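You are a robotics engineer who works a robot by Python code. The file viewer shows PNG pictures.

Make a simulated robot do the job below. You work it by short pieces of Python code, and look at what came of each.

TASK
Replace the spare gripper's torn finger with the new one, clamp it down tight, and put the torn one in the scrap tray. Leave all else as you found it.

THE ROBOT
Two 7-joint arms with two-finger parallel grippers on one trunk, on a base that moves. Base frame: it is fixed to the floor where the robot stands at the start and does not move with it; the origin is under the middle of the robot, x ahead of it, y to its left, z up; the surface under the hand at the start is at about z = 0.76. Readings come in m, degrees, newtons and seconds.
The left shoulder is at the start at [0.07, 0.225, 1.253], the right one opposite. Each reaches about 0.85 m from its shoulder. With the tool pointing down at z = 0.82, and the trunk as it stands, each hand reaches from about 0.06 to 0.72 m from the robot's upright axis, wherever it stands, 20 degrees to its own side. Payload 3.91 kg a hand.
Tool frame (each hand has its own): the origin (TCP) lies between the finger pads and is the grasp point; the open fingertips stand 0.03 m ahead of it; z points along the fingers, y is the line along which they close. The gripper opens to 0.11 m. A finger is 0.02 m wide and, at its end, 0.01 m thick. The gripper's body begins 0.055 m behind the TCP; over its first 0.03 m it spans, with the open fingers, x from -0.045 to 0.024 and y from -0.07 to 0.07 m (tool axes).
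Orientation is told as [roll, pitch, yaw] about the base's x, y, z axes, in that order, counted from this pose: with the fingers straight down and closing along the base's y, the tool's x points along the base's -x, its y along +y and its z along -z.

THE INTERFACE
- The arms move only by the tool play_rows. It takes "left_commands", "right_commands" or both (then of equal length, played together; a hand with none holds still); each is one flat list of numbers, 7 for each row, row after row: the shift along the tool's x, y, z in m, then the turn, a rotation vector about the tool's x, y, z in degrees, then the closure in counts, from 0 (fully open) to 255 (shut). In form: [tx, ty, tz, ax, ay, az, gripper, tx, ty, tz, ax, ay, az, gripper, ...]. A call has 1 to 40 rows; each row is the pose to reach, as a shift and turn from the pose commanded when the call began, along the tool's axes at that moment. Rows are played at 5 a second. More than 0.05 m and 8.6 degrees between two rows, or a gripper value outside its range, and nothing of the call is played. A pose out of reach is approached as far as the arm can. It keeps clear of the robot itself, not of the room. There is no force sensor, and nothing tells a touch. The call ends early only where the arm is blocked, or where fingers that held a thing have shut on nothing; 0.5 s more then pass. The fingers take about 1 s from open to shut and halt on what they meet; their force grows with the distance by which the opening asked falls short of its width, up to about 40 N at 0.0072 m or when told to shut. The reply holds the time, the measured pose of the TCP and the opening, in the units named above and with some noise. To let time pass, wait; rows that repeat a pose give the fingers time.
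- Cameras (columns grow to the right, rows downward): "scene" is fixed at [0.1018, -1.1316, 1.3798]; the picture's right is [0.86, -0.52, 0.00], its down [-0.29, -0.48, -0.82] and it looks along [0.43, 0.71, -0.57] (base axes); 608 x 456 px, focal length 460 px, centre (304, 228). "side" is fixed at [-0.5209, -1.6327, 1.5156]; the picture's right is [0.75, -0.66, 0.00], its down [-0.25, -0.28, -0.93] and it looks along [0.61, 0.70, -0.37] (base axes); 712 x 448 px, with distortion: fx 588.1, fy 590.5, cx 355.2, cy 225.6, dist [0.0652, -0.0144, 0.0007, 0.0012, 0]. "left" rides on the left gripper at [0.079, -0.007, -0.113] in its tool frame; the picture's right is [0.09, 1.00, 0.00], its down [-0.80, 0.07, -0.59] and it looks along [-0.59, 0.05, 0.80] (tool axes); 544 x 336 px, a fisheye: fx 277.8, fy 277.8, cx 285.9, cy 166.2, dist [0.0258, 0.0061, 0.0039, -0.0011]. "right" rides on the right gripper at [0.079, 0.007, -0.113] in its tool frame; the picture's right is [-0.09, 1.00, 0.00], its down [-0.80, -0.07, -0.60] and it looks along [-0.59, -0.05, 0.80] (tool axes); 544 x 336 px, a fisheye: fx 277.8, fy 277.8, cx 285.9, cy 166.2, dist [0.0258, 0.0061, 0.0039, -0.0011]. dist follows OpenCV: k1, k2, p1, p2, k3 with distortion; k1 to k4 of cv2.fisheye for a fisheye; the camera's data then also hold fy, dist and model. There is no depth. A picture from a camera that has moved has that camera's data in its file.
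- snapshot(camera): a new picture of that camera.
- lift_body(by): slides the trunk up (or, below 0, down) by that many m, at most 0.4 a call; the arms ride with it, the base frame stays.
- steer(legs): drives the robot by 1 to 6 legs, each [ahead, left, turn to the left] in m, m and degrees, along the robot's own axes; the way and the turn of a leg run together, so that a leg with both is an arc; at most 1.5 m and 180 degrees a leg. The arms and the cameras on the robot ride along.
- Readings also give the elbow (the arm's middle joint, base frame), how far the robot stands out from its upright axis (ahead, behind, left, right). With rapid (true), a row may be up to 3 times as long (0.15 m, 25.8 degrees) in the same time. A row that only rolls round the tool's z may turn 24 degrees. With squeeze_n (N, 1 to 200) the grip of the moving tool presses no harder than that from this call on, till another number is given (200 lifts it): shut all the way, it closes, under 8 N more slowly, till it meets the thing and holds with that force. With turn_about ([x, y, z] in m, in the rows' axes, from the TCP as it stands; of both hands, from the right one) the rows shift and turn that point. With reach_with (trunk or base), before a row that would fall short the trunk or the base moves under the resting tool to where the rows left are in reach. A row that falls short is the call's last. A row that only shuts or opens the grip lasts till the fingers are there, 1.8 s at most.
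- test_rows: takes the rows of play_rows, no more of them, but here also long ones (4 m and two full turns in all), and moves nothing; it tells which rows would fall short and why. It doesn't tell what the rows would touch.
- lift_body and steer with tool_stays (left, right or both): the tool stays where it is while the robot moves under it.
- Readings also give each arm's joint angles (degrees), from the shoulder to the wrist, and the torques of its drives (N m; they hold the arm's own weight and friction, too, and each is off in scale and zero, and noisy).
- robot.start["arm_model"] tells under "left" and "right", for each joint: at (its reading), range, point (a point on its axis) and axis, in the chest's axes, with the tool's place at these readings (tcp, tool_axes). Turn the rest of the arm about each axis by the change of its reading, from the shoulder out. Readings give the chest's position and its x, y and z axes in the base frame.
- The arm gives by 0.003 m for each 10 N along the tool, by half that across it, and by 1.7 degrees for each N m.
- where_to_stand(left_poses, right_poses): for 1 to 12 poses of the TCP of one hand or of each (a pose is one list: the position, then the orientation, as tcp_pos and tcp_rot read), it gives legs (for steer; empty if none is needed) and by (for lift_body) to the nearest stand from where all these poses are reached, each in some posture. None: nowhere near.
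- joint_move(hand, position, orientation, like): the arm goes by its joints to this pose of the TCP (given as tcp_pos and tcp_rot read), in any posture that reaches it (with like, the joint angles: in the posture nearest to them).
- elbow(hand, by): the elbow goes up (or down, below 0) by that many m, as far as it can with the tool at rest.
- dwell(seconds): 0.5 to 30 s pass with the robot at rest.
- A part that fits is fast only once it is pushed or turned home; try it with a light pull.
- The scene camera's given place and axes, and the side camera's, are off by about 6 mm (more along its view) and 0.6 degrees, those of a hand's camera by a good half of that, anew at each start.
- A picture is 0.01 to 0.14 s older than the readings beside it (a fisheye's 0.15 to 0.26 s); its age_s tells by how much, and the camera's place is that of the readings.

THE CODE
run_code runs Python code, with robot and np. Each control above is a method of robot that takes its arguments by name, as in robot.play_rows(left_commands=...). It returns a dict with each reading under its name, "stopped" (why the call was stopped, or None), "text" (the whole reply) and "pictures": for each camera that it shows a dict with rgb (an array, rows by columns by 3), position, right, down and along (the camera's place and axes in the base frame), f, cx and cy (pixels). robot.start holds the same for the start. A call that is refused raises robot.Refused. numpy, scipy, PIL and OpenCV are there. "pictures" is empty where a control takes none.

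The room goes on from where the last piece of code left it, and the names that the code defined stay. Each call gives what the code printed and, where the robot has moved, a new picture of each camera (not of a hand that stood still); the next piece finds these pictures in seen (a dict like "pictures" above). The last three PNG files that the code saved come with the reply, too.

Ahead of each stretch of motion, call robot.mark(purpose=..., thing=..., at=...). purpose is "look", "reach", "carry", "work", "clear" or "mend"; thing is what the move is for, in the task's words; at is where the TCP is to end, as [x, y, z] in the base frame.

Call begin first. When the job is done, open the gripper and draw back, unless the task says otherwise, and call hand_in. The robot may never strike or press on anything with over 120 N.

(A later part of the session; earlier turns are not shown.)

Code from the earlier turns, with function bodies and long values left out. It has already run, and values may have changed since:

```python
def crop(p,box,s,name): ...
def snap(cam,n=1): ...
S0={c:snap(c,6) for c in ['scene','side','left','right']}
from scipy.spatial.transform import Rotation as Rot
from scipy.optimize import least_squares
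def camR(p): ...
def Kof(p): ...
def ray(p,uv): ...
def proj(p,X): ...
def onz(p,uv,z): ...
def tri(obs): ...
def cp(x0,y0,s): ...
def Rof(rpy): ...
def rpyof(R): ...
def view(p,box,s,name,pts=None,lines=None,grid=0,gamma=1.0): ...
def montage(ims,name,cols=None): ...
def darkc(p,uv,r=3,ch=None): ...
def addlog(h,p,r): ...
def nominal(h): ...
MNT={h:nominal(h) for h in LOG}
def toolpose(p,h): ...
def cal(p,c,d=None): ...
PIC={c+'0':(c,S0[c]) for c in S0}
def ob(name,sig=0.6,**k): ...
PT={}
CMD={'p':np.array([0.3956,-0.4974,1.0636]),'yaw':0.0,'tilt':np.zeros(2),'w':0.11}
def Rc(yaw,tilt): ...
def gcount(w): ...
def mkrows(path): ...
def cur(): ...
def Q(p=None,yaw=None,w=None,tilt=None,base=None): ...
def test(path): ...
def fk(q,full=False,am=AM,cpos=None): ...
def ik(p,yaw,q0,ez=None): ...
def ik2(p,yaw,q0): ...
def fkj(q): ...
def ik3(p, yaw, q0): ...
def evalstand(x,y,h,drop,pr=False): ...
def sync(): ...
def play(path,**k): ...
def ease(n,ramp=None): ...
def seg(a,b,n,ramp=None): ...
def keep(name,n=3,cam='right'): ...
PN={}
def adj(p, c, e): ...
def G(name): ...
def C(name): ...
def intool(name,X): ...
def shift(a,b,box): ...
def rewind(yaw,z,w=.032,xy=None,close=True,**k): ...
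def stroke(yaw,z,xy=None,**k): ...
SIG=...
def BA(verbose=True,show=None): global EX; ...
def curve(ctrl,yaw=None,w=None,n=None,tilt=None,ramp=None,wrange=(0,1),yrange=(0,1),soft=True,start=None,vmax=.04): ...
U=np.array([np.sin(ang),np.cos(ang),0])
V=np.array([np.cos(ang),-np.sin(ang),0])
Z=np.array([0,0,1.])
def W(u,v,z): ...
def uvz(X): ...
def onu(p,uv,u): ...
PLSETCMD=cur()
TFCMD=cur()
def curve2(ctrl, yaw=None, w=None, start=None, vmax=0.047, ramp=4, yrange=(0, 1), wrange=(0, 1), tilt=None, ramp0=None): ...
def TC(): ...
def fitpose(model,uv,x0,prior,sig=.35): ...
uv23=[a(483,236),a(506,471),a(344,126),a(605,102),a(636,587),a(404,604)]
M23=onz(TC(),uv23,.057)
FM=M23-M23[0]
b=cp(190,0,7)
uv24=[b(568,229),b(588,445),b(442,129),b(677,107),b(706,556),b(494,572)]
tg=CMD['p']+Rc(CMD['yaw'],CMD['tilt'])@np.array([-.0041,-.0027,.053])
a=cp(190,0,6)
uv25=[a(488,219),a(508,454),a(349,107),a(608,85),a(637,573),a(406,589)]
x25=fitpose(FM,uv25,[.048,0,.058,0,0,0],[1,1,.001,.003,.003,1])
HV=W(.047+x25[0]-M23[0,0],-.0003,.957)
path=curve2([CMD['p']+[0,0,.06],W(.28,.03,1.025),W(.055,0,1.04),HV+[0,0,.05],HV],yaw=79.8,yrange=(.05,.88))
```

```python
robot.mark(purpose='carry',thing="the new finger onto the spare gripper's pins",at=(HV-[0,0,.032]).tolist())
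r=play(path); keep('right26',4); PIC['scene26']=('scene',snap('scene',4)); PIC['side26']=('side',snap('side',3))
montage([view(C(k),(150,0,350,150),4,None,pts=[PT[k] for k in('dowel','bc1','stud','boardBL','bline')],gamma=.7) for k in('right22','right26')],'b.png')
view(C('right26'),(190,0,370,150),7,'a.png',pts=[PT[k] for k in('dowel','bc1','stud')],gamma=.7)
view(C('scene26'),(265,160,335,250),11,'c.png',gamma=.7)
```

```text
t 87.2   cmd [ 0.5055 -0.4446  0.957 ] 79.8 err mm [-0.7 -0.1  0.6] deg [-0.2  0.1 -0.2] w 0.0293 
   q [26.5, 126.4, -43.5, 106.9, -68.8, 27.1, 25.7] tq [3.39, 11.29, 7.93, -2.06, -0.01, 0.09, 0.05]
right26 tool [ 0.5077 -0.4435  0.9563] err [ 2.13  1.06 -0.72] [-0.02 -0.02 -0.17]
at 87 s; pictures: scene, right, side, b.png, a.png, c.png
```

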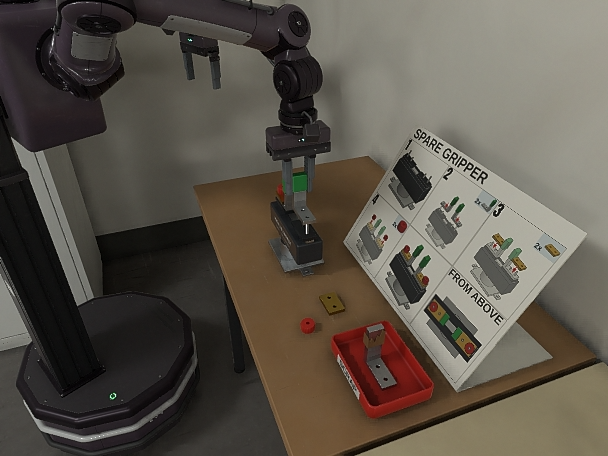

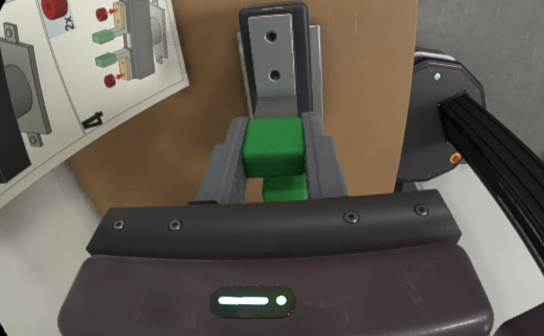

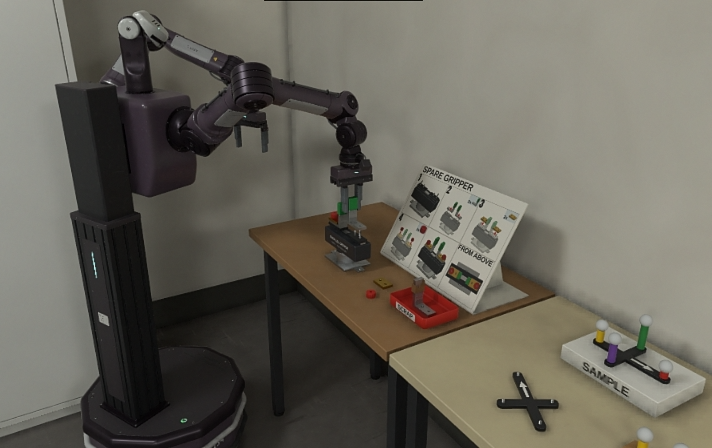

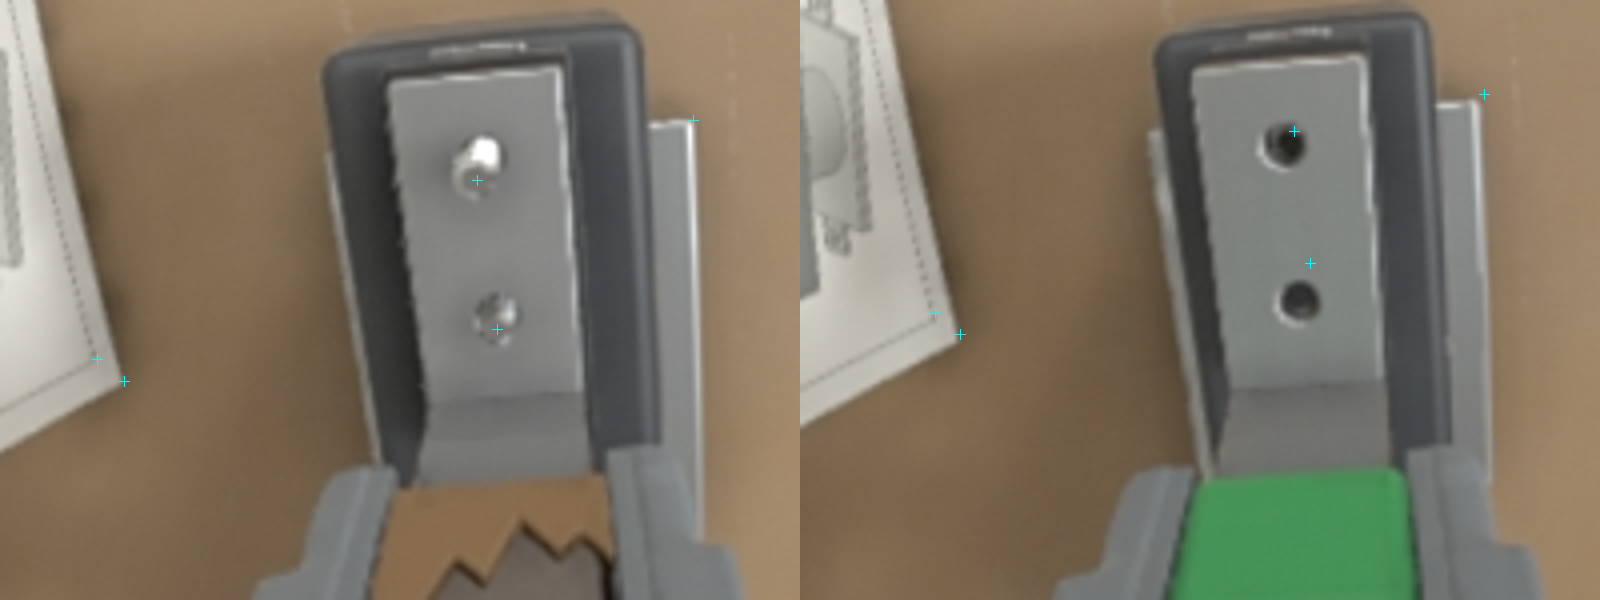

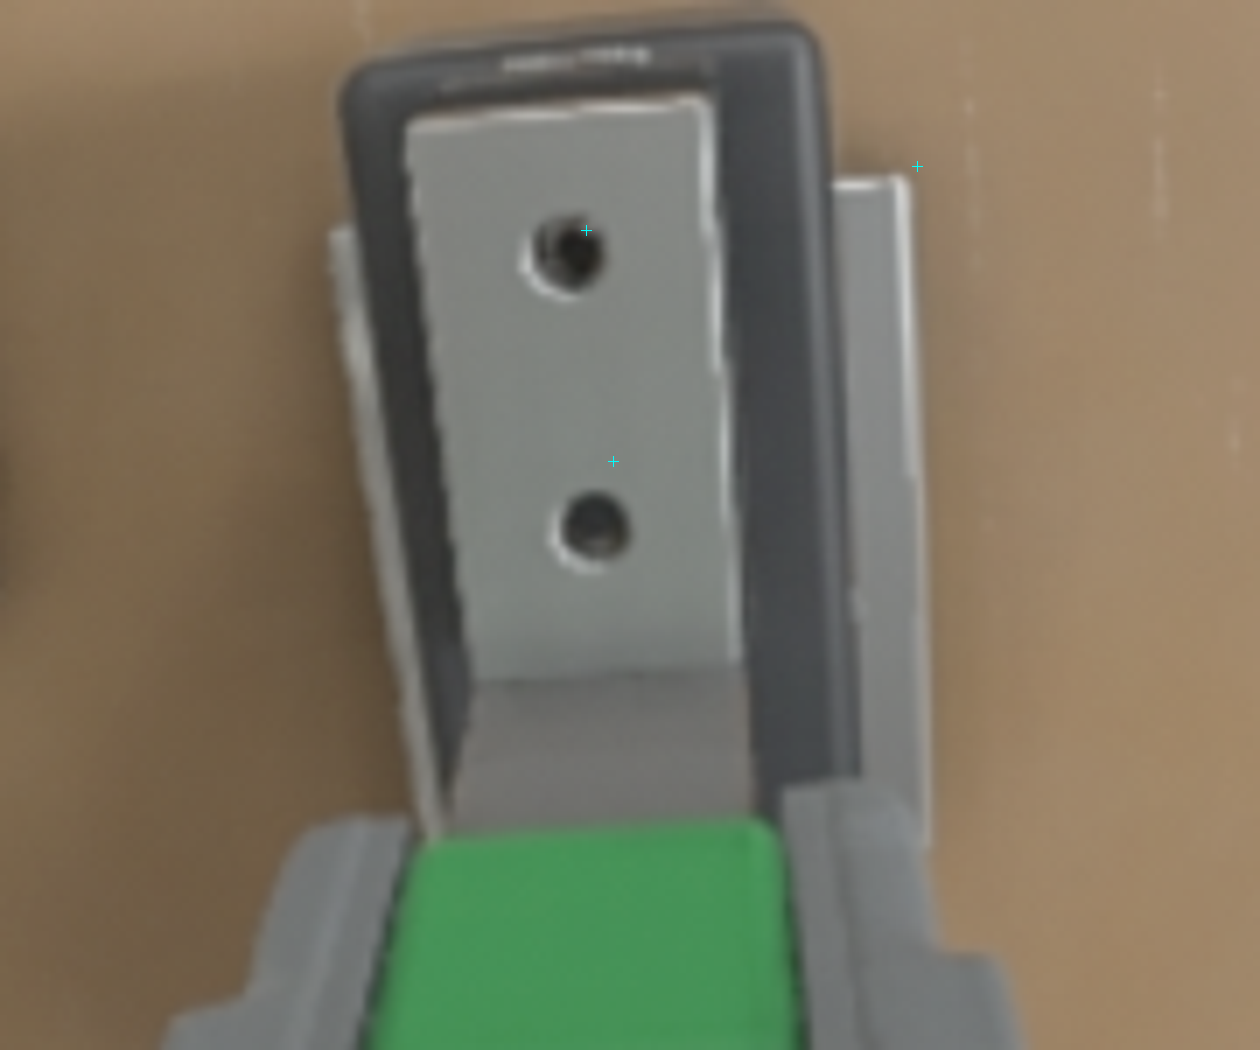

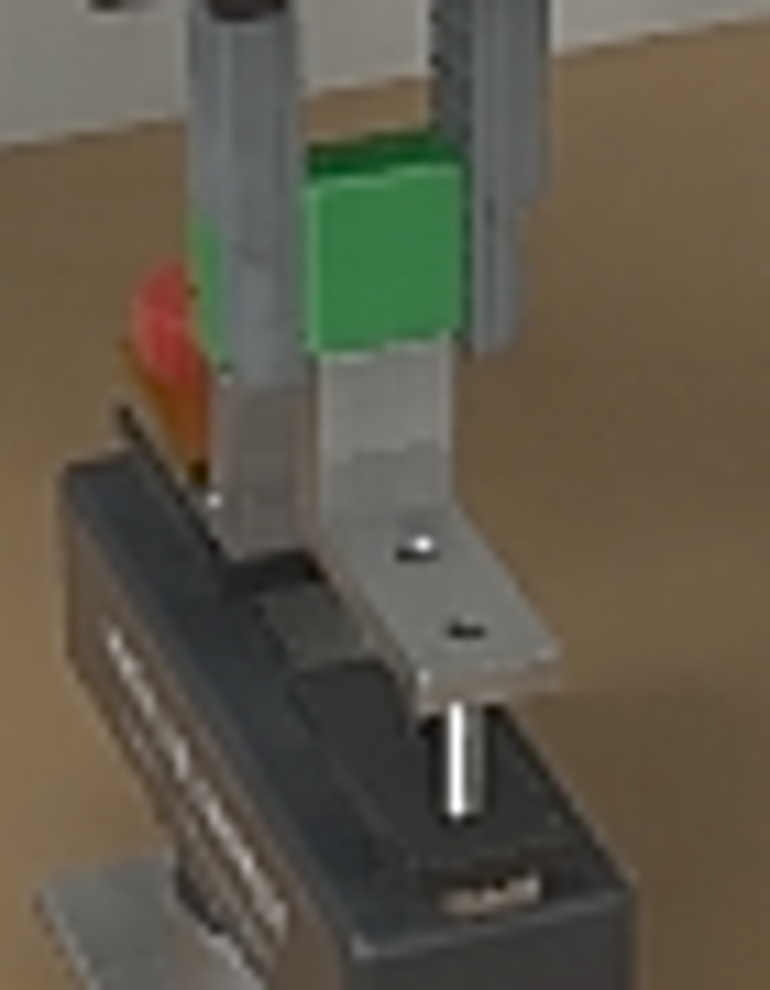

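```python
lab=tri([(C('scene8'),cp(280,205,14)(415,510)),(C('right18'),cp(200,50,8)(588,186)),(C('right22'),cp(190,0,6)(478,73)),(C('right17'),cp(200,35,8)(611,245))]); print(uvz(lab[0]),lab[1])
cor=tri([(C('scene8'),cp(280,205,14)(252,578)),(C('right18'),cp(200,50,8)(912,140)),(C('right22'),cp(190,0,6)(703,55)),(C('right4'),cp(220,60,7)(115,300))]); print(uvz(cor[0]),cor[1])
from scipy.ndimage import map_coordinates,gaussian_filter
nb=np.cross(PT['boardTL']-PT['boardBL'],PT['boardBR']-PT['boardBL']); nb/=np.linalg.norm(nb)
eb1=(PT['boardBR']-PT['boardBL']); eb1/=np.linalg.norm(eb1); eb2=PT['boardTL']-PT['boardBL']; eb2-=eb1*(eb2@eb1); eb2/=np.linalg.norm(eb2)
HZ=float(cor[0][2]); HU=float(uvz(cor[0])[0]); print(uvz(PT['bc1']))
def grid(u0,u1,v0,v1,z,d=.0007): return np.array([W(u,v,z) for u in np.arange(u0,u1,d) for v in np.arange(v0,v1,d)])
bu,bv,bz=uvz(PT['bc1'])
REG={'board':np.array([PT['boardBL']+eb1*i+eb2*j for i in np.arange(-.004,.10,.0015) for j in np.arange(-.004,.12,.0015)]),
     'end':grid(HU-.001,-.0175,-.031,.031,HZ),
     'sideL':grid(-.0175,-.002,.024,.033,HZ),'sideR':grid(-.0175,-.004,-.033,-.022,HZ),
     'base':grid(bu-.004,bu+.04,bv-.005,bv+.007,bz,.001)}
def gray(p): return gaussian_filter(p['rgb'].astype(float).mean(2),.7)
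def locate(name,ref,regs=None,prior=(3,3,3,.3,.3,.3),dbg=None):
    regs=regs or REG; A=gray(PIC[ref][1]); B=gray(PIC[name][1]); pa=C(ref); T={}
    for k,X in regs.items():
        uv=proj(pa,X); uvb=proj(C(name),X); ok=(uv.min(1)>3)&(uvb.min(1)>3)&(uv[:,1]<195)&(uvb[:,1]<195)
        if ok.sum()>20: T[k]=(X[ok],map_coordinates(A,uv[ok].T[::-1],order=1))
    un=np.array([1e-3]*3+[np.pi/180]*3)
    def f(e,sep=False):
        q=cal(adj(PIC[name][1],'right',e*un),'right'); r=[]
        for k,(X,t) in T.items():
            v=map_coordinates(B,proj(q,X).T[::-1],order=1,mode='nearest'); v=(v-v.mean())/v.std(); t=(t-t.mean())/t.std()
            r.append((v-t)*np.sqrt((3000 if k in('board','end') else 1000)/len(X)))
        if sep: return {k:round(float(np.sum(x**2)/(3000 if k in('board','end') else 1000)),3) for k,x in zip(T,r)}
        return np.concatenate(r+[e/np.array(prior)])
    best=None
    t0,_=toolpose(PIC[name][1],'right')
    for e0 in (np.zeros(6),np.r_[(CMD['p']-t0)*1e3,0,0,0] if np.linalg.norm(CMD['p']-t0)<.006 else np.zeros(6)):
        s=least_squares(lambda e:f(e-50),e0+50,diff_step=4e-4,x_scale=[1,1,1,.2,.2,.2])
        if best is None or s.cost<best.cost: best=s
    e=best.x-50; PN[name]=e*un; t,R=toolpose(G(name),'right')
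    print(name,'vs',ref,'adj',e.round(2),f(e,True),'\n   tool uvz mm',(uvz(t)*1e3).round(2),'rpy',rpyof(R).round(2),'cmd',(uvz(CMD['p'])*1e3).round(2))
    return t,R
a=cp(190,0,7); uv26=[a(569,255),a(593,529),a(405,123),a(713,97),a(745,666),a(474,684)]
x26=fitpose(FM,uv26,[.048,0,.0575,0,0,0],[1,1,.0005,.003,.003,1])
for ref in('right18','right17','right22'):
    t,R=locate('right26',ref)
    H=x26[:3]+Rot.from_rotvec(x26[3:]).apply(FM[:2]+[0,0,.008]); print('   holes',(uvz(t+H@R.T)*1e3).round(2).tolist())
t,R=toolpose(G('right22'),'right'); print('torn holes',(uvz(t+(M23[:2]+[0,0,.008])@R.T)*1e3).round(2).tolist(),'pins',uvz(PT['stud'])*1e3,uvz(PT['dowel'])*1e3)
```

```text
[-0.0154 -0.0004  0.8499] [array([ 0.3, -0. ]), array([ 0.3, -0.4]), array([0.4, 0.3]), array([0.1, 0.2])]
[-0.0148 -0.0251  0.8436] [array([-0. ,  0.2]), array([0. , 0.5]), array([0.1, 0.5]), array([-0.1,  0.7])]
[ 0.0127 -0.0445  0.7657]
pose mm [50.42  0.77 57.37] deg [-0.    0.    0.27] +- [0.13 0.1  0.4 ] [0.17 0.17 0.21] rms px 0.13
right26 vs right18 adj [-1.35 -1.55  1.02  0.01  0.13  0.29] {'board': 0.137, 'sideL': 0.023, 'sideR': 0.378, 'base': 0.143} 
   tool uvz mm [ 48.32   0.56 957.3 ] rpy [ 0.1   0.04 79.91] cmd [ 48.66  -0.3  957.  ]
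   holes [[-2.14, -0.23, 891.97], [23.75, 0.09, 891.95]]
right26 vs right17 adj [-2.27 -1.96  1.02  0.06 -0.16  0.05] {'board': 0.124, 'sideL': 0.21, 'sideR': 0.506, 'base': 0.149} 
   tool uvz mm [ 47.75  -0.28 957.29] rpy [-0.18 -0.07 79.67] cmd [ 48.66  -0.3  957.  ]
   holes [[-2.59, -0.96, 891.86], [23.31, -0.54, 891.89]]
right26 vs right22 adj [-0.91 -1.67  2.53 -0.11  0.23 -0.1 ] {'board': 0.138, 'sideL': 0.006, 'sideR': 0.014, 'base': 0.044} 
   tool uvz mm [ 48.28   1.01 958.81] rpy [ 0.18  0.16 79.53] cmd [ 48.66  -0.3  957.  ]
   holes [[-2.33, -0.2, 893.59], [23.56, 0.28, 893.51]]
torn holes [[-0.38, -0.07, 860.46], [25.52, 0.26, 860.38]] pins [  0.1251  -0.1691 884.047 ] [ 26.2687   0.0714 874.2443]
at 87 s; pictures: none, as the robot has not moved
```

```python
REG['end']=grid(-.021,-.0145,-.031,.031,.8445); REG['sideL']=grid(-.0145,-.002,.024,.033,.8445); REG['sideR']=grid(-.0145,-.004,-.033,-.023,.8445)
a=cur(); b=Q(CMD['p']+.0021*U-.005*Z)
r=play([a+(b-a)*s for s in(.45,.85,.98,1)]); keep('right27',4)
def holes(t,R,x): 
    H=x[:3]+Rot.from_rotvec(x[3:]).apply(FM[:2]+[0,0,.008]); print('   holes',(uvz(t+H@R.T)*1e3).round(2).tolist())
for k in('right26','right27'):
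    t,R=locate(k,'right22',prior=(2,2,2,.1,.1,.1)); holes(t,R,x26)
montage([view(C(k),(230,0,330,120),8,None,pts=[PT[k] for k in('dowel','bc1','stud')],gamma=.6) for k in('right26','right27')],'a.png')
```

```text
t 88.1   cmd [ 0.5059 -0.4425  0.952 ] 79.8 err mm [-0.1 -0.1 -0.1] deg [-0.1  0.2 -0.2] w 0.0293 
   q [26.4, 125.8, -43.8, 107.2, -68.4, 26.4, 26.1] tq [4.18, 11.61, 7.74, -3.13, 0.03, 0.04, 0.04]
right27 tool [ 0.5077 -0.4412  0.9508] err [ 1.79  1.33 -1.2 ] [ 0.03  0.1  -0.07]
right26 vs right22 adj [-0.85 -1.59  2.49 -0.08  0.23 -0.13] {'board': 0.138, 'end': 0.057, 'sideL': 0.007, 'sideR': 0.024, 'base': 0.047} 
   tool uvz mm [ 48.36   1.05 958.76] rpy [ 0.18  0.14 79.5 ] cmd [ 50.76  -0.3  952.  ]
   holes [[-2.22, -0.19, 893.53], [23.68, 0.31, 893.46]]
right27 vs right22 adj [-1.09 -2.19  2.82 -0.03  0.17 -0.1 ] {'board': 0.129, 'end': 0.054, 'sideL': 0.012, 'sideR': 0.024, 'base': 0.029} 
   tool uvz mm [ 50.03   0.54 953.62] rpy [ 0.26  0.05 79.63] cmd [ 50.76  -0.3  952.  ]
   holes [[-0.44, -0.67, 888.3], [25.45, -0.23, 888.27]]
at 88 s; pictures: scene, right, side, a.png
```

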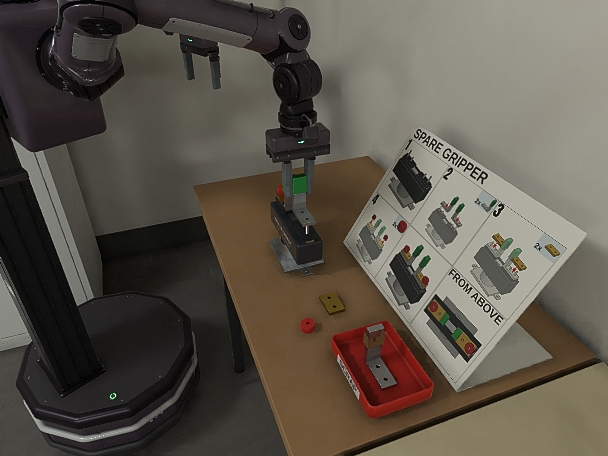

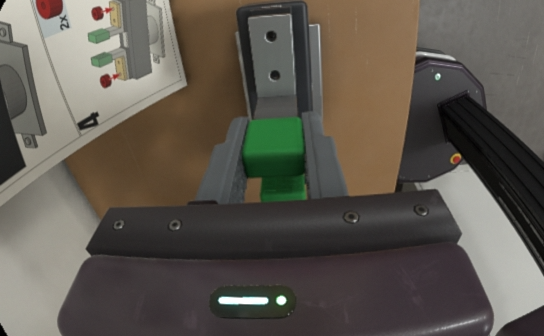

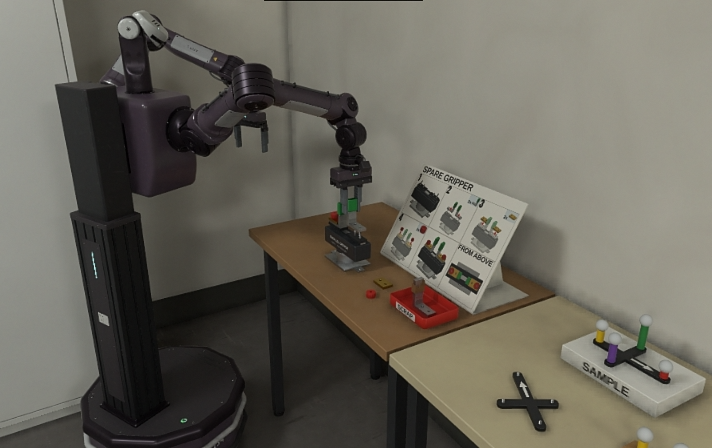

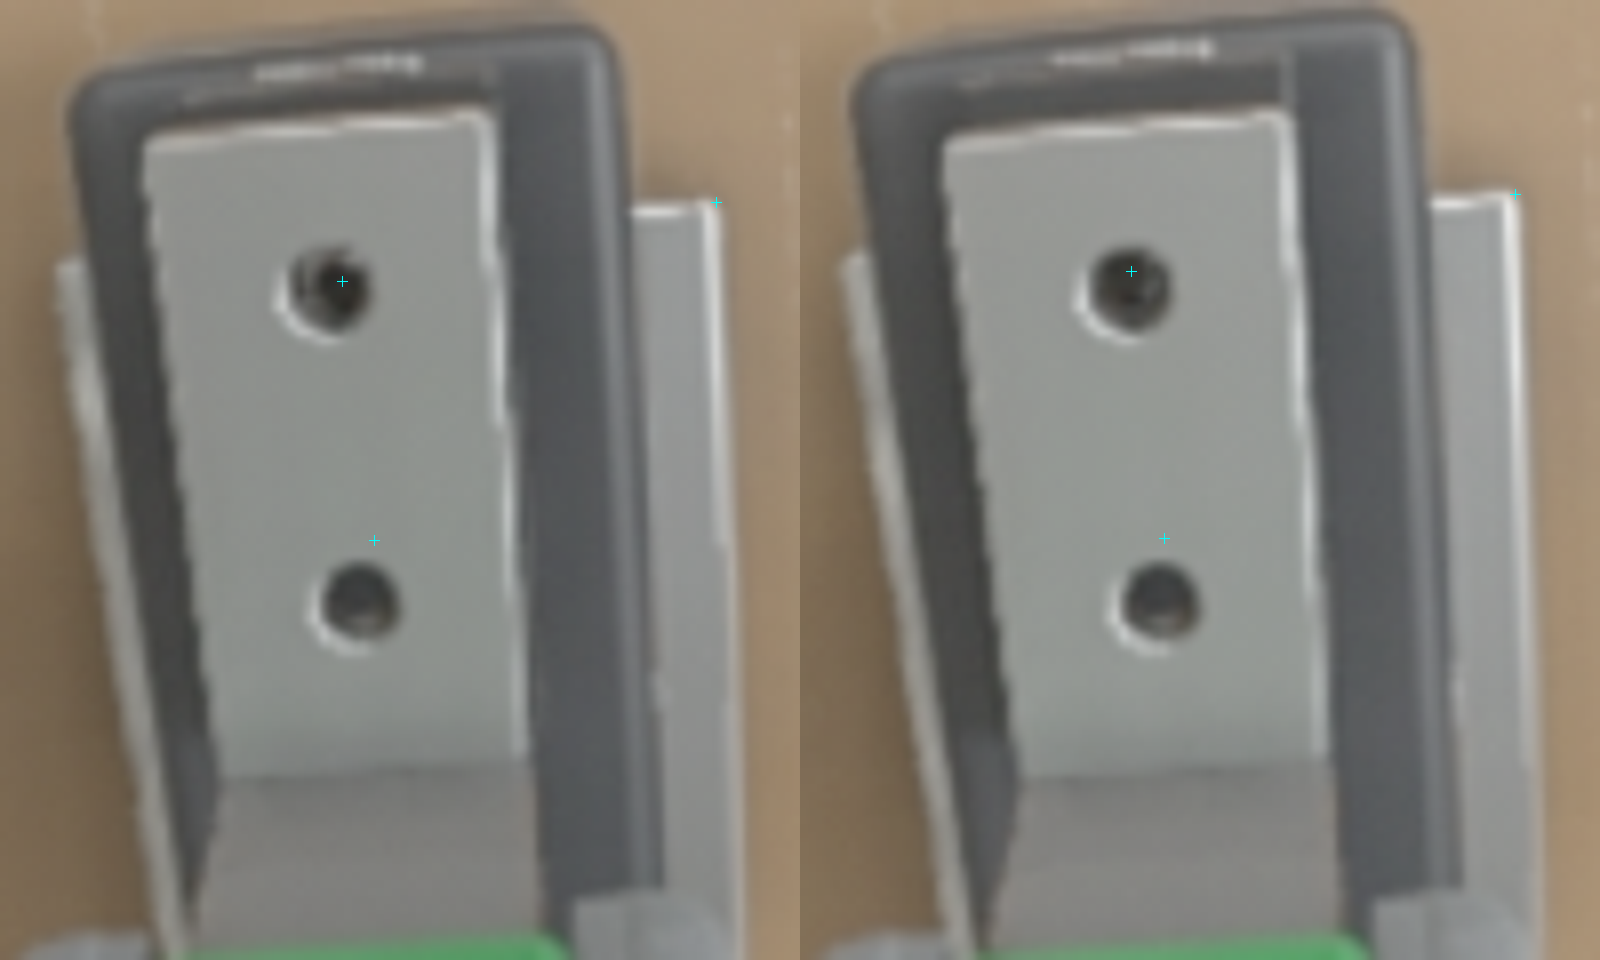

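```python
a=cur(); b=Q(CMD['p']+.0002*U+.0003*V); b[2]=.9425
path=[a+(b-a)*s for s in(.2,.5,.8,.96,1)]
for q in path: q[:2]=b[:2]
r=play(path); keep('right28',3)
t,R=locate('right28','right22',prior=(2,2,2,.1,.1,.1)); holes(t,R,x26)
sh=shift(PIC['right27'][1],PIC['right28'][1],(260,62,290,112)); print('foot shift in hand',sh)
ims=[view(C('right28'),(230,0,330,120),8,None,pts=[PT[k] for k in('dowel','bc1','stud')],gamma=.6)]
if t[2]<.9455 and np.abs(sh[1]).max()<.6:
    a=cur(); b=Q(); b[2]=.9238
    r=play([a+(b-a)*s for s in(.08,.22,.4,.6,.8,.93,.99,1)]); keep('right29',3)
    t,R=locate('right29','right22',prior=(2,2,2,.1,.1,.1)); holes(t,R,x26)
    ims.append(view(C('right29'),(230,0,330,120),8,None,pts=[PT[k] for k in('dowel','bc1','stud')],gamma=.6))
montage(ims,'a.png')
montage([view(q,(265,170,335,250),10,None,gamma=.7) for q in (PIC['scene22'][1],snap('scene',4))],'b.png')
```

```text
t 89.2   cmd [ 0.5062 -0.4423  0.9425] 79.8 err mm [-1.3 -0.7  0.3] deg [-0.2  0.1 -0.2] w 0.0293 
   q [26.6, 125.2, -44.9, 107.5, -67.4, 25.3, 26.6] tq [3.83, 11.38, 7.66, -2.32, 0.17, 0.25, 0.11]
right28 tool [ 0.5079 -0.4415  0.9413] err [ 1.68  0.87 -1.21] [-0.22  0.05 -0.16]
right28 vs right22 adj [-0.88 -1.29  2.96  0.14  0.07 -0.02] {'board': 0.085, 'end': 0.131, 'sideL': 0.01, 'sideR': 0.016, 'base': 0.051} 
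   tool uvz mm [ 50.68   0.86 944.26] rpy [ 0.1   0.09 79.62] cmd [ 50.96  -0.   942.5 ]
   holes [[0.16, -0.18, 878.97], [26.05, 0.26, 878.93]]
foot shift in hand (0.992, array([-0.1583, -0.1206]))
t 90.9   cmd [ 0.5062 -0.4423  0.9238] 79.8 err mm [-1.1 -0.5  2.9] deg [-0.2  0.  -0.2] w 0.0293 
   q [26.2, 123.5, -46.6, 107.2, -65.7, 23.3, 27.0] tq [3.0, 8.96, 5.66, -1.41, 0.63, 0.28, 0.04]
right29 tool [ 0.5077 -0.4426  0.9255] err [ 1.46 -0.28  1.73] [-0.27  0.02 -0.25]
right29 vs right22 adj [-0.48 -0.21  1.33  0.01  0.12 -0.02] {'board': 0.012, 'end': 0.099, 'sideL': 0.01, 'sideR': 0.011, 'base': 0.032} 
   tool uvz mm [ 50.65   1.05 926.86] rpy [ 0.09  0.29 79.52] cmd [ 50.96  -0.   923.8 ]
   holes [[-0.1, -0.07, 861.75], [25.8, 0.42, 861.61]]
at 91 s; pictures: scene, right, side, a.png, b.png
```

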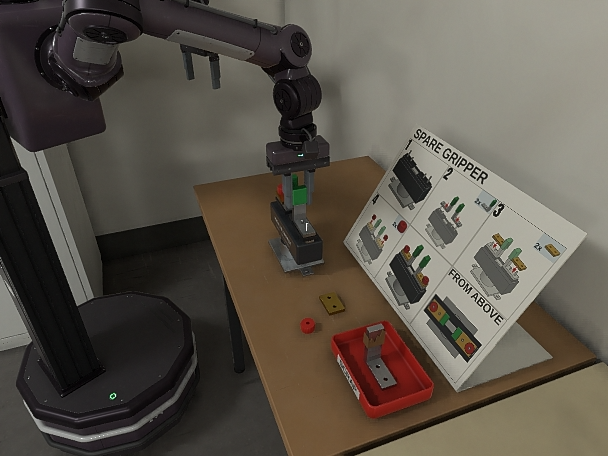

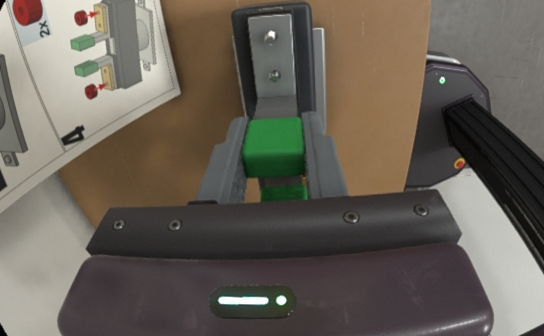

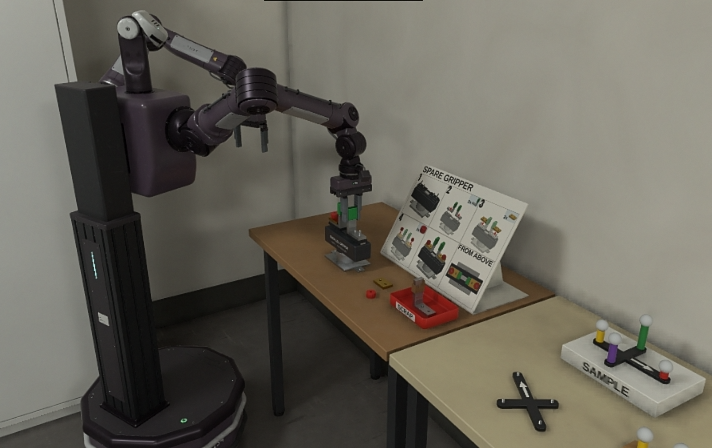

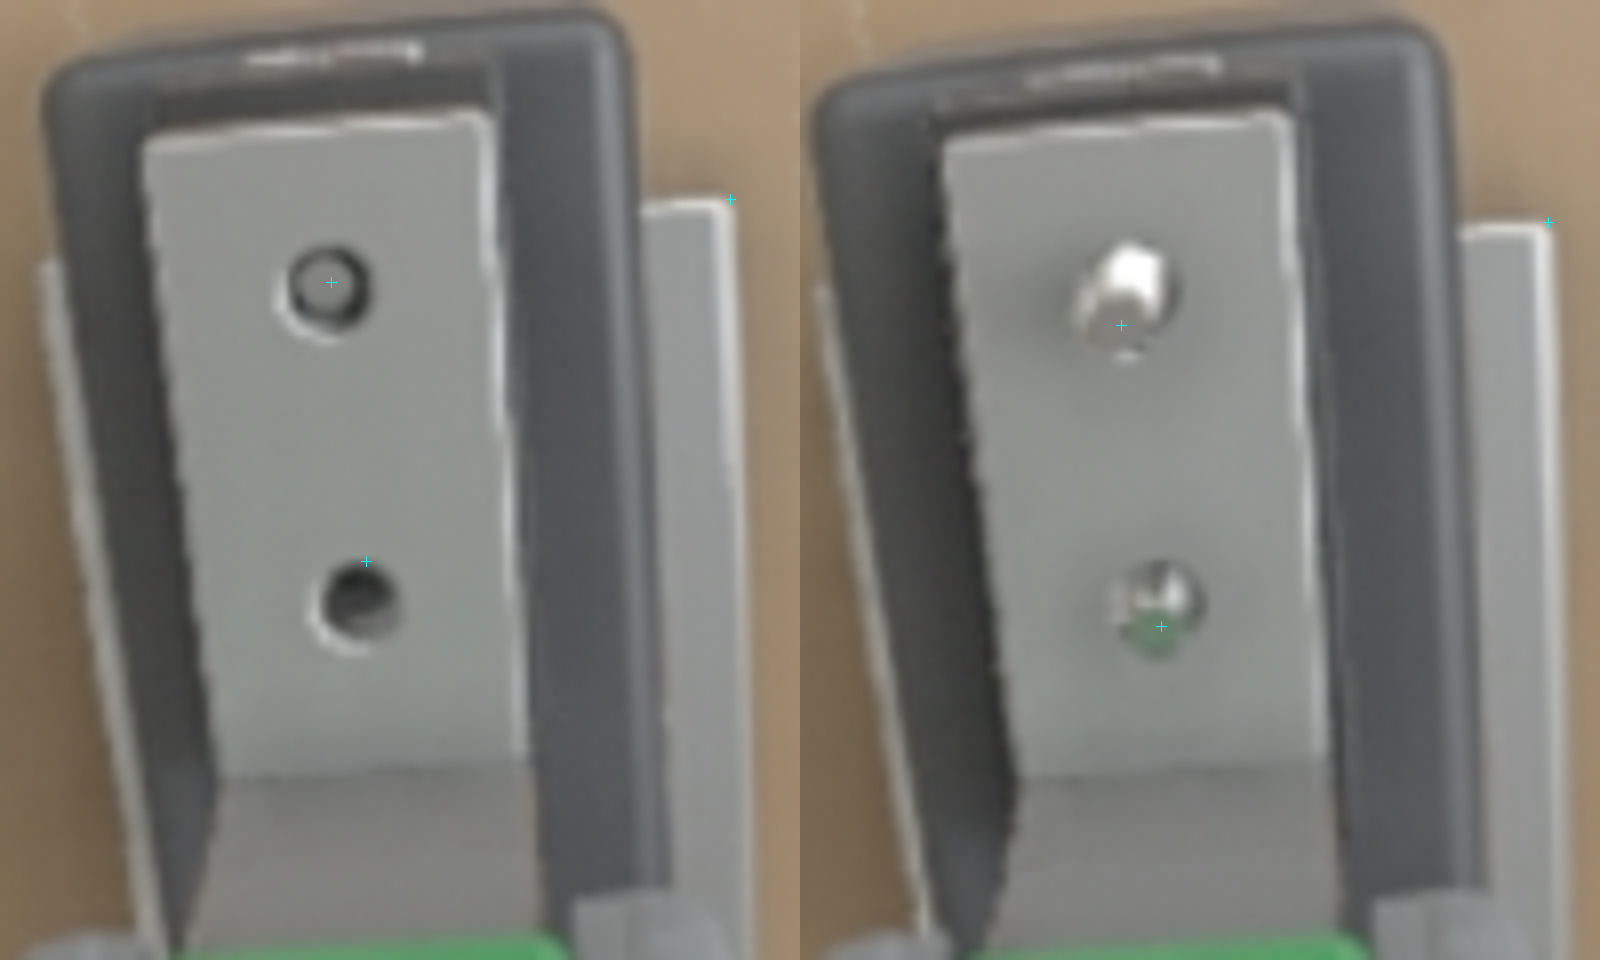

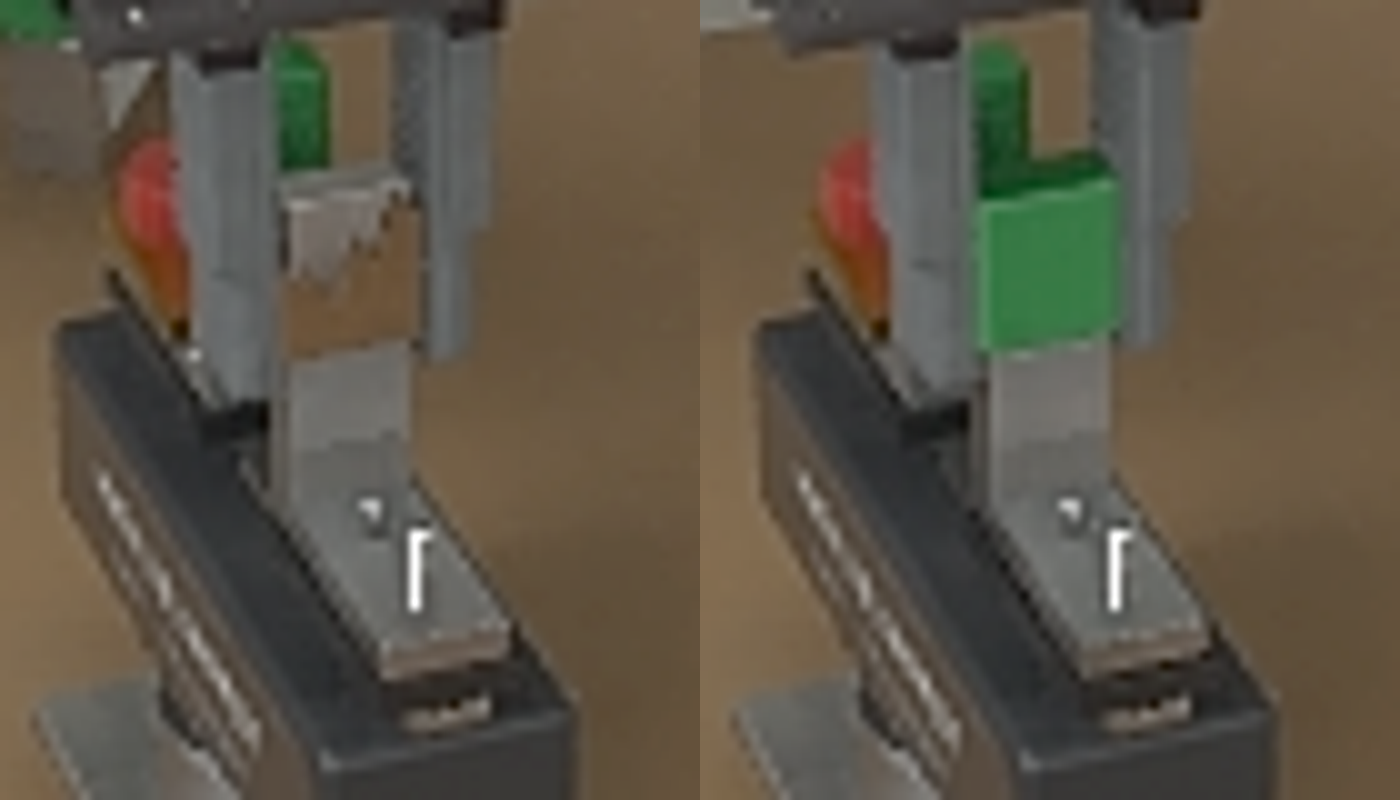

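```python
robot.mark(purpose='clear',thing="the new finger",at=CMD['p'].tolist())
r=play([Q(w=.048)])
tg=PLSETCMD[:3]+[0,0,.0008]
path=curve2([W(.0,0,.938),W(-.105,.008,.93),tg+[0,0,.05],tg],ramp=4,ramp0=3,vmax=.04)
print(np.c_[uvz(np.array(path)[:,:3]),np.array(path)[:,3]].round(3))
robot.mark(purpose='reach',thing="the clamp plate",at=tg.tolist())
r=play(path); keep('right30',3)
print(shift(PIC['right19'][1],PIC['right30'][1],(255,100,295,160)))
montage([view(C(k),(220,70,330,190),6,None,gamma=.7) for k in('right19','right30')],'b.png')
```

```text
t 91.9   cmd [ 0.5062 -0.4423  0.9238] 79.8 err mm [ 0.5  0.1 -0.2] deg [-0.1  0.1 -0.2] w 0.0484 
   q [26.2, 123.2, -46.7, 107.4, -65.6, 23.1, 27.2] tq [4.88, 12.02, 7.49, -2.72, 0.0, 0.14, 0.03]
[[ 0.044  0.     0.926 79.8  ]
 [ 0.025  0.     0.93  79.8  ]
 [-0.007  0.001  0.934 79.8  ]
 [-0.043  0.003  0.935 79.8  ]
 [-0.079  0.006  0.928 79.8  ]
 [-0.103  0.008  0.902 79.8  ]
 [-0.105  0.008  0.866 79.8  ]
 [-0.105  0.008  0.829 79.8  ]
 [-0.105  0.008  0.805 79.8  ]
 [-0.105  0.008  0.793 79.8  ]
 [-0.105  0.008  0.79  79.8  ]
 [-0.105  0.008  0.79  79.8  ]]
t 94.3   cmd [ 0.4865 -0.5973  0.7896] 79.8 err mm [-0.1 -1.   1.2] deg [-0.1  0.1 -0.3] w 0.0484 
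   q [18.3, 106.3, -64.8, 73.5, -48.9, 26.6, 7.1] tq [3.85, 16.74, 5.61, -2.27, 0.09, 0.07, 0.13]
right30 tool [ 0.4871 -0.5972  0.7894] err [ 0.67  0.09 -0.16] [-0.16  0.15 -0.2 ]
(0.948, array([-0.5206, -1.7792]))
at 94 s; pictures: scene, right, side, b.png
```

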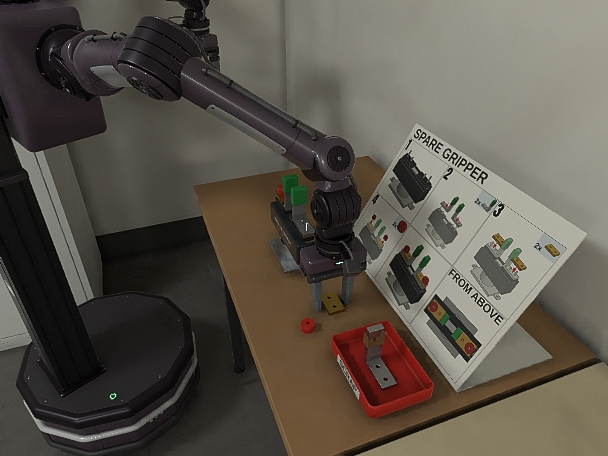

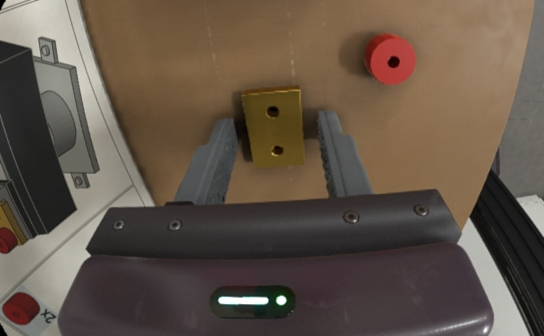

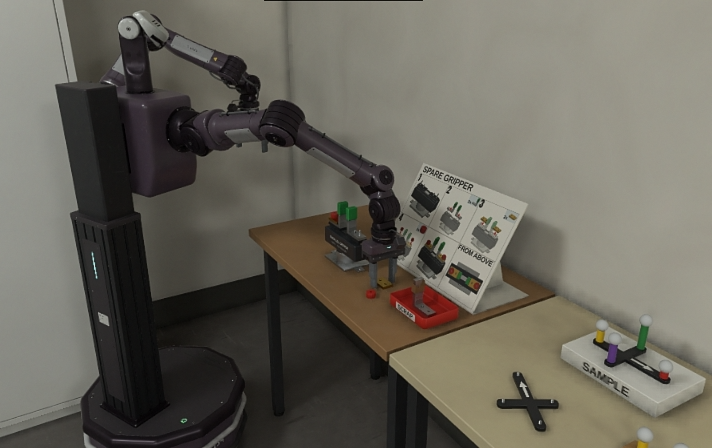

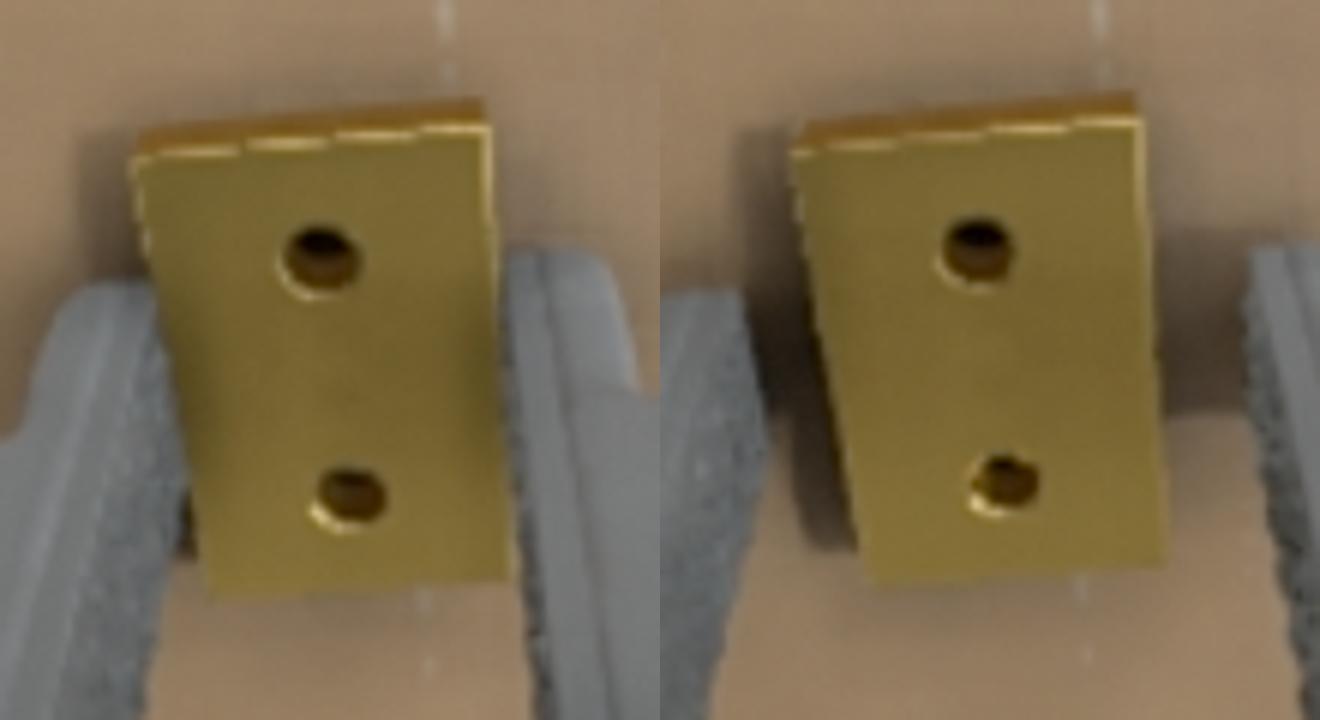

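```python
a=Q(CMD['p']-[0,0,.0007],w=.042)
r=play([a,Q(w=0,base=a)]); keep('right31',4)
print(shift(PIC['right19'][1],PIC['right31'][1],(255,100,295,160)))
montage([view(C(k),(230,80,320,180),8,None,gamma=.7) for k in('right19','right31')],'b.png')
```

```text
t 95.7   cmd [ 0.4865 -0.5973  0.7889] 79.8 err mm [-0.8 -0.1  1. ] deg [-0.1  0.  -0.3] w 0.0314 
   q [18.4, 106.3, -65.1, 73.7, -48.4, 26.5, 7.4] tq [4.25, 16.96, 5.23, -2.69, 0.0, 0.15, 0.09]
right31 tool [ 0.4873 -0.5951  0.7893] err [0.8  2.17 0.4 ] [-0.14  0.02 -0.33]
(0.985, array([0.084 , 0.3268]))
at 96 s; pictures: scene, right, side, b.png
```

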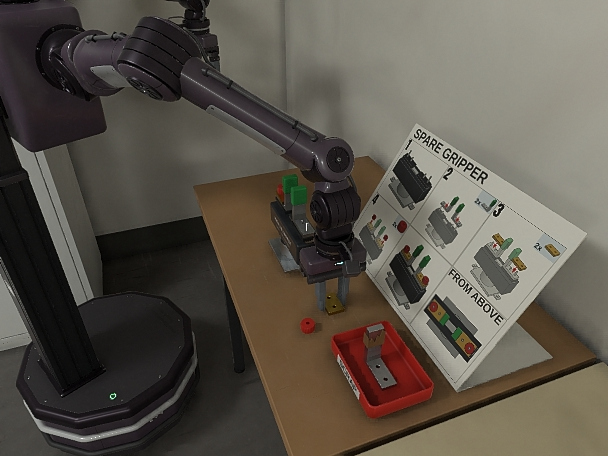

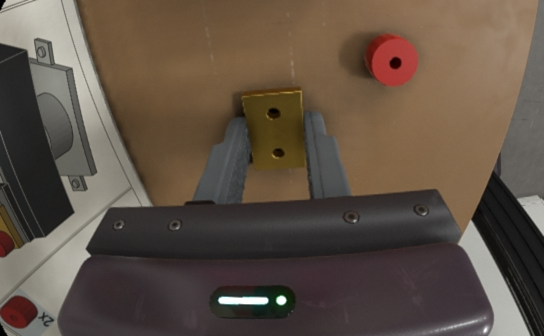

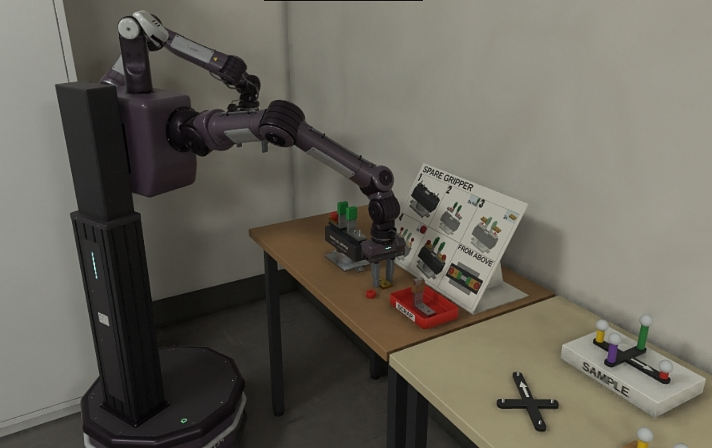

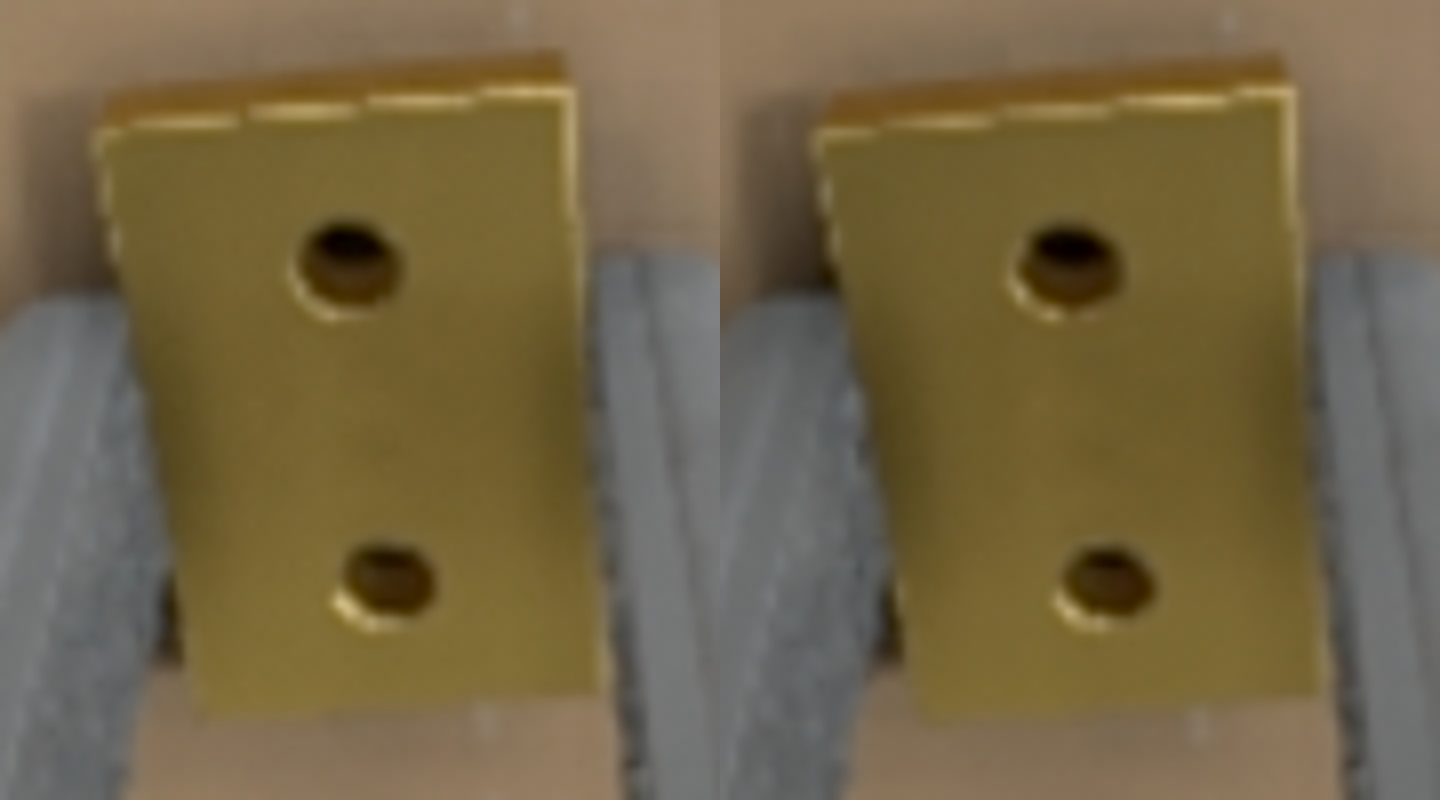

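```python
HV=W(.0128,-.0005,.9185)
path=curve2([CMD['p']+[0,0,.06],W(-.10,.006,.93),W(-.02,-.0005,.925),HV],ramp=5,ramp0=3,vmax=.036)
print(np.c_[uvz(np.array(path)[:,:3]),np.array(path)[:,3]].round(4))
robot.mark(purpose='carry',thing="the clamp plate onto the new finger's foot",at=W(.0135,-.0005,.898).tolist())
r=play(path); keep('right32',4)
REG2={k:REG[k] for k in('board','end','base')}
REG2['base']=grid(bu-.004,bu+.025,bv-.005,bv+.007,bz,.001); REG2['sideL']=REG['sideL']; REG2['sideR']=REG['sideR']
t18,R18=toolpose(G('right18'),'right'); PH=(np.array([W(.0001,-.0002,.868),W(.0263,.0001,.868)])-t18)@R18; print(uvz(t18),PH)
def plholes(t,R): print('   pin-vs-plate offset as holes',(uvz(t+PH@R.T)*1e3).round(2).tolist())
for ref in('right18','right17'):
    t,R=locate('right32',ref,REG2,prior=(2,2,2,.1,.1,.1)); plholes(t,R)
print(shift(PIC['right19'][1],PIC['right32'][1],(255,100,295,160)))
montage([view(C(k),(220,40,335,190),7,None,pts=[PT[k] for k in('dowel','bc1','stud')],gamma=.7) for k in('right17','right32')],'b.png')
view(snap('scene',4),(275,190,330,250),14,'a.png',gamma=.7)
```

```text
[[-0.105   0.008   0.7957 79.8   ]
 [-0.1049  0.008   0.814  79.8   ]
 [-0.1044  0.0078  0.8436 79.8   ]
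 [-0.1031  0.0073  0.8778 79.8   ]
 [-0.097   0.0061  0.911  79.8   ]
 [-0.0689  0.0035  0.9275 79.8   ]
 [-0.0349  0.001   0.9255 79.8   ]
 [-0.0104 -0.0001  0.9225 79.8   ]
 [ 0.0038 -0.0004  0.9202 79.8   ]
 [ 0.0106 -0.0005  0.9189 79.8   ]
 [ 0.0127 -0.0005  0.9185 79.8   ]
 [ 0.0128 -0.0005  0.9185 79.8   ]]
t 98.4   cmd [ 0.499  -0.4798  0.9185] 79.8 err mm [ 0.7 -1.5  1.3] deg [-0.1  0.  -0.3] w 0.0314 
   q [25.9, 124.0, -51.2, 102.2, -63.1, 25.0, 21.4] tq [4.58, 12.27, 7.01, -2.67, 0.08, 0.13, 0.01]
right32 tool [ 0.5006 -0.4796  0.9179] err [ 1.62  0.21 -0.58] [-0.18  0.1  -0.16]
[0.0145 0.0002 0.8963] [[ 0.0143  0.0005  0.0283]
 [-0.0119  0.0002  0.0282]]
right32 vs right18 adj [-0.63  0.01  0.22 -0.01 -0.1   0.09] {'board': 0.04, 'end': 0.046, 'base': 0.076, 'sideL': 0.135, 'sideR': 0.387} 
   tool uvz mm [ 13.19   0.44 918.14] rpy [-0.03  0.19 79.73] cmd [ 12.8  -0.5 918.5]
   pin-vs-plate offset as holes [[-1.23, -0.03, 889.87], [24.97, 0.3, 889.88]]
right32 vs right17 adj [-0.7   0.08  0.49 -0.12 -0.08 -0.23] {'board': 0.029, 'end': 0.047, 'base': 0.093, 'sideL': 0.063, 'sideR': 0.03} 
   tool uvz mm [ 13.25   0.36 918.41] rpy [-0.03  0.3  79.4 ] cmd [ 12.8  -0.5 918.5]
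   pin-vs-plate offset as holes [[-1.22, -0.2, 890.17], [24.98, 0.28, 890.13]]
(0.805, array([ 0.2005, -0.0052]))
at 98 s; pictures: scene, right, side, b.png, a.png
```

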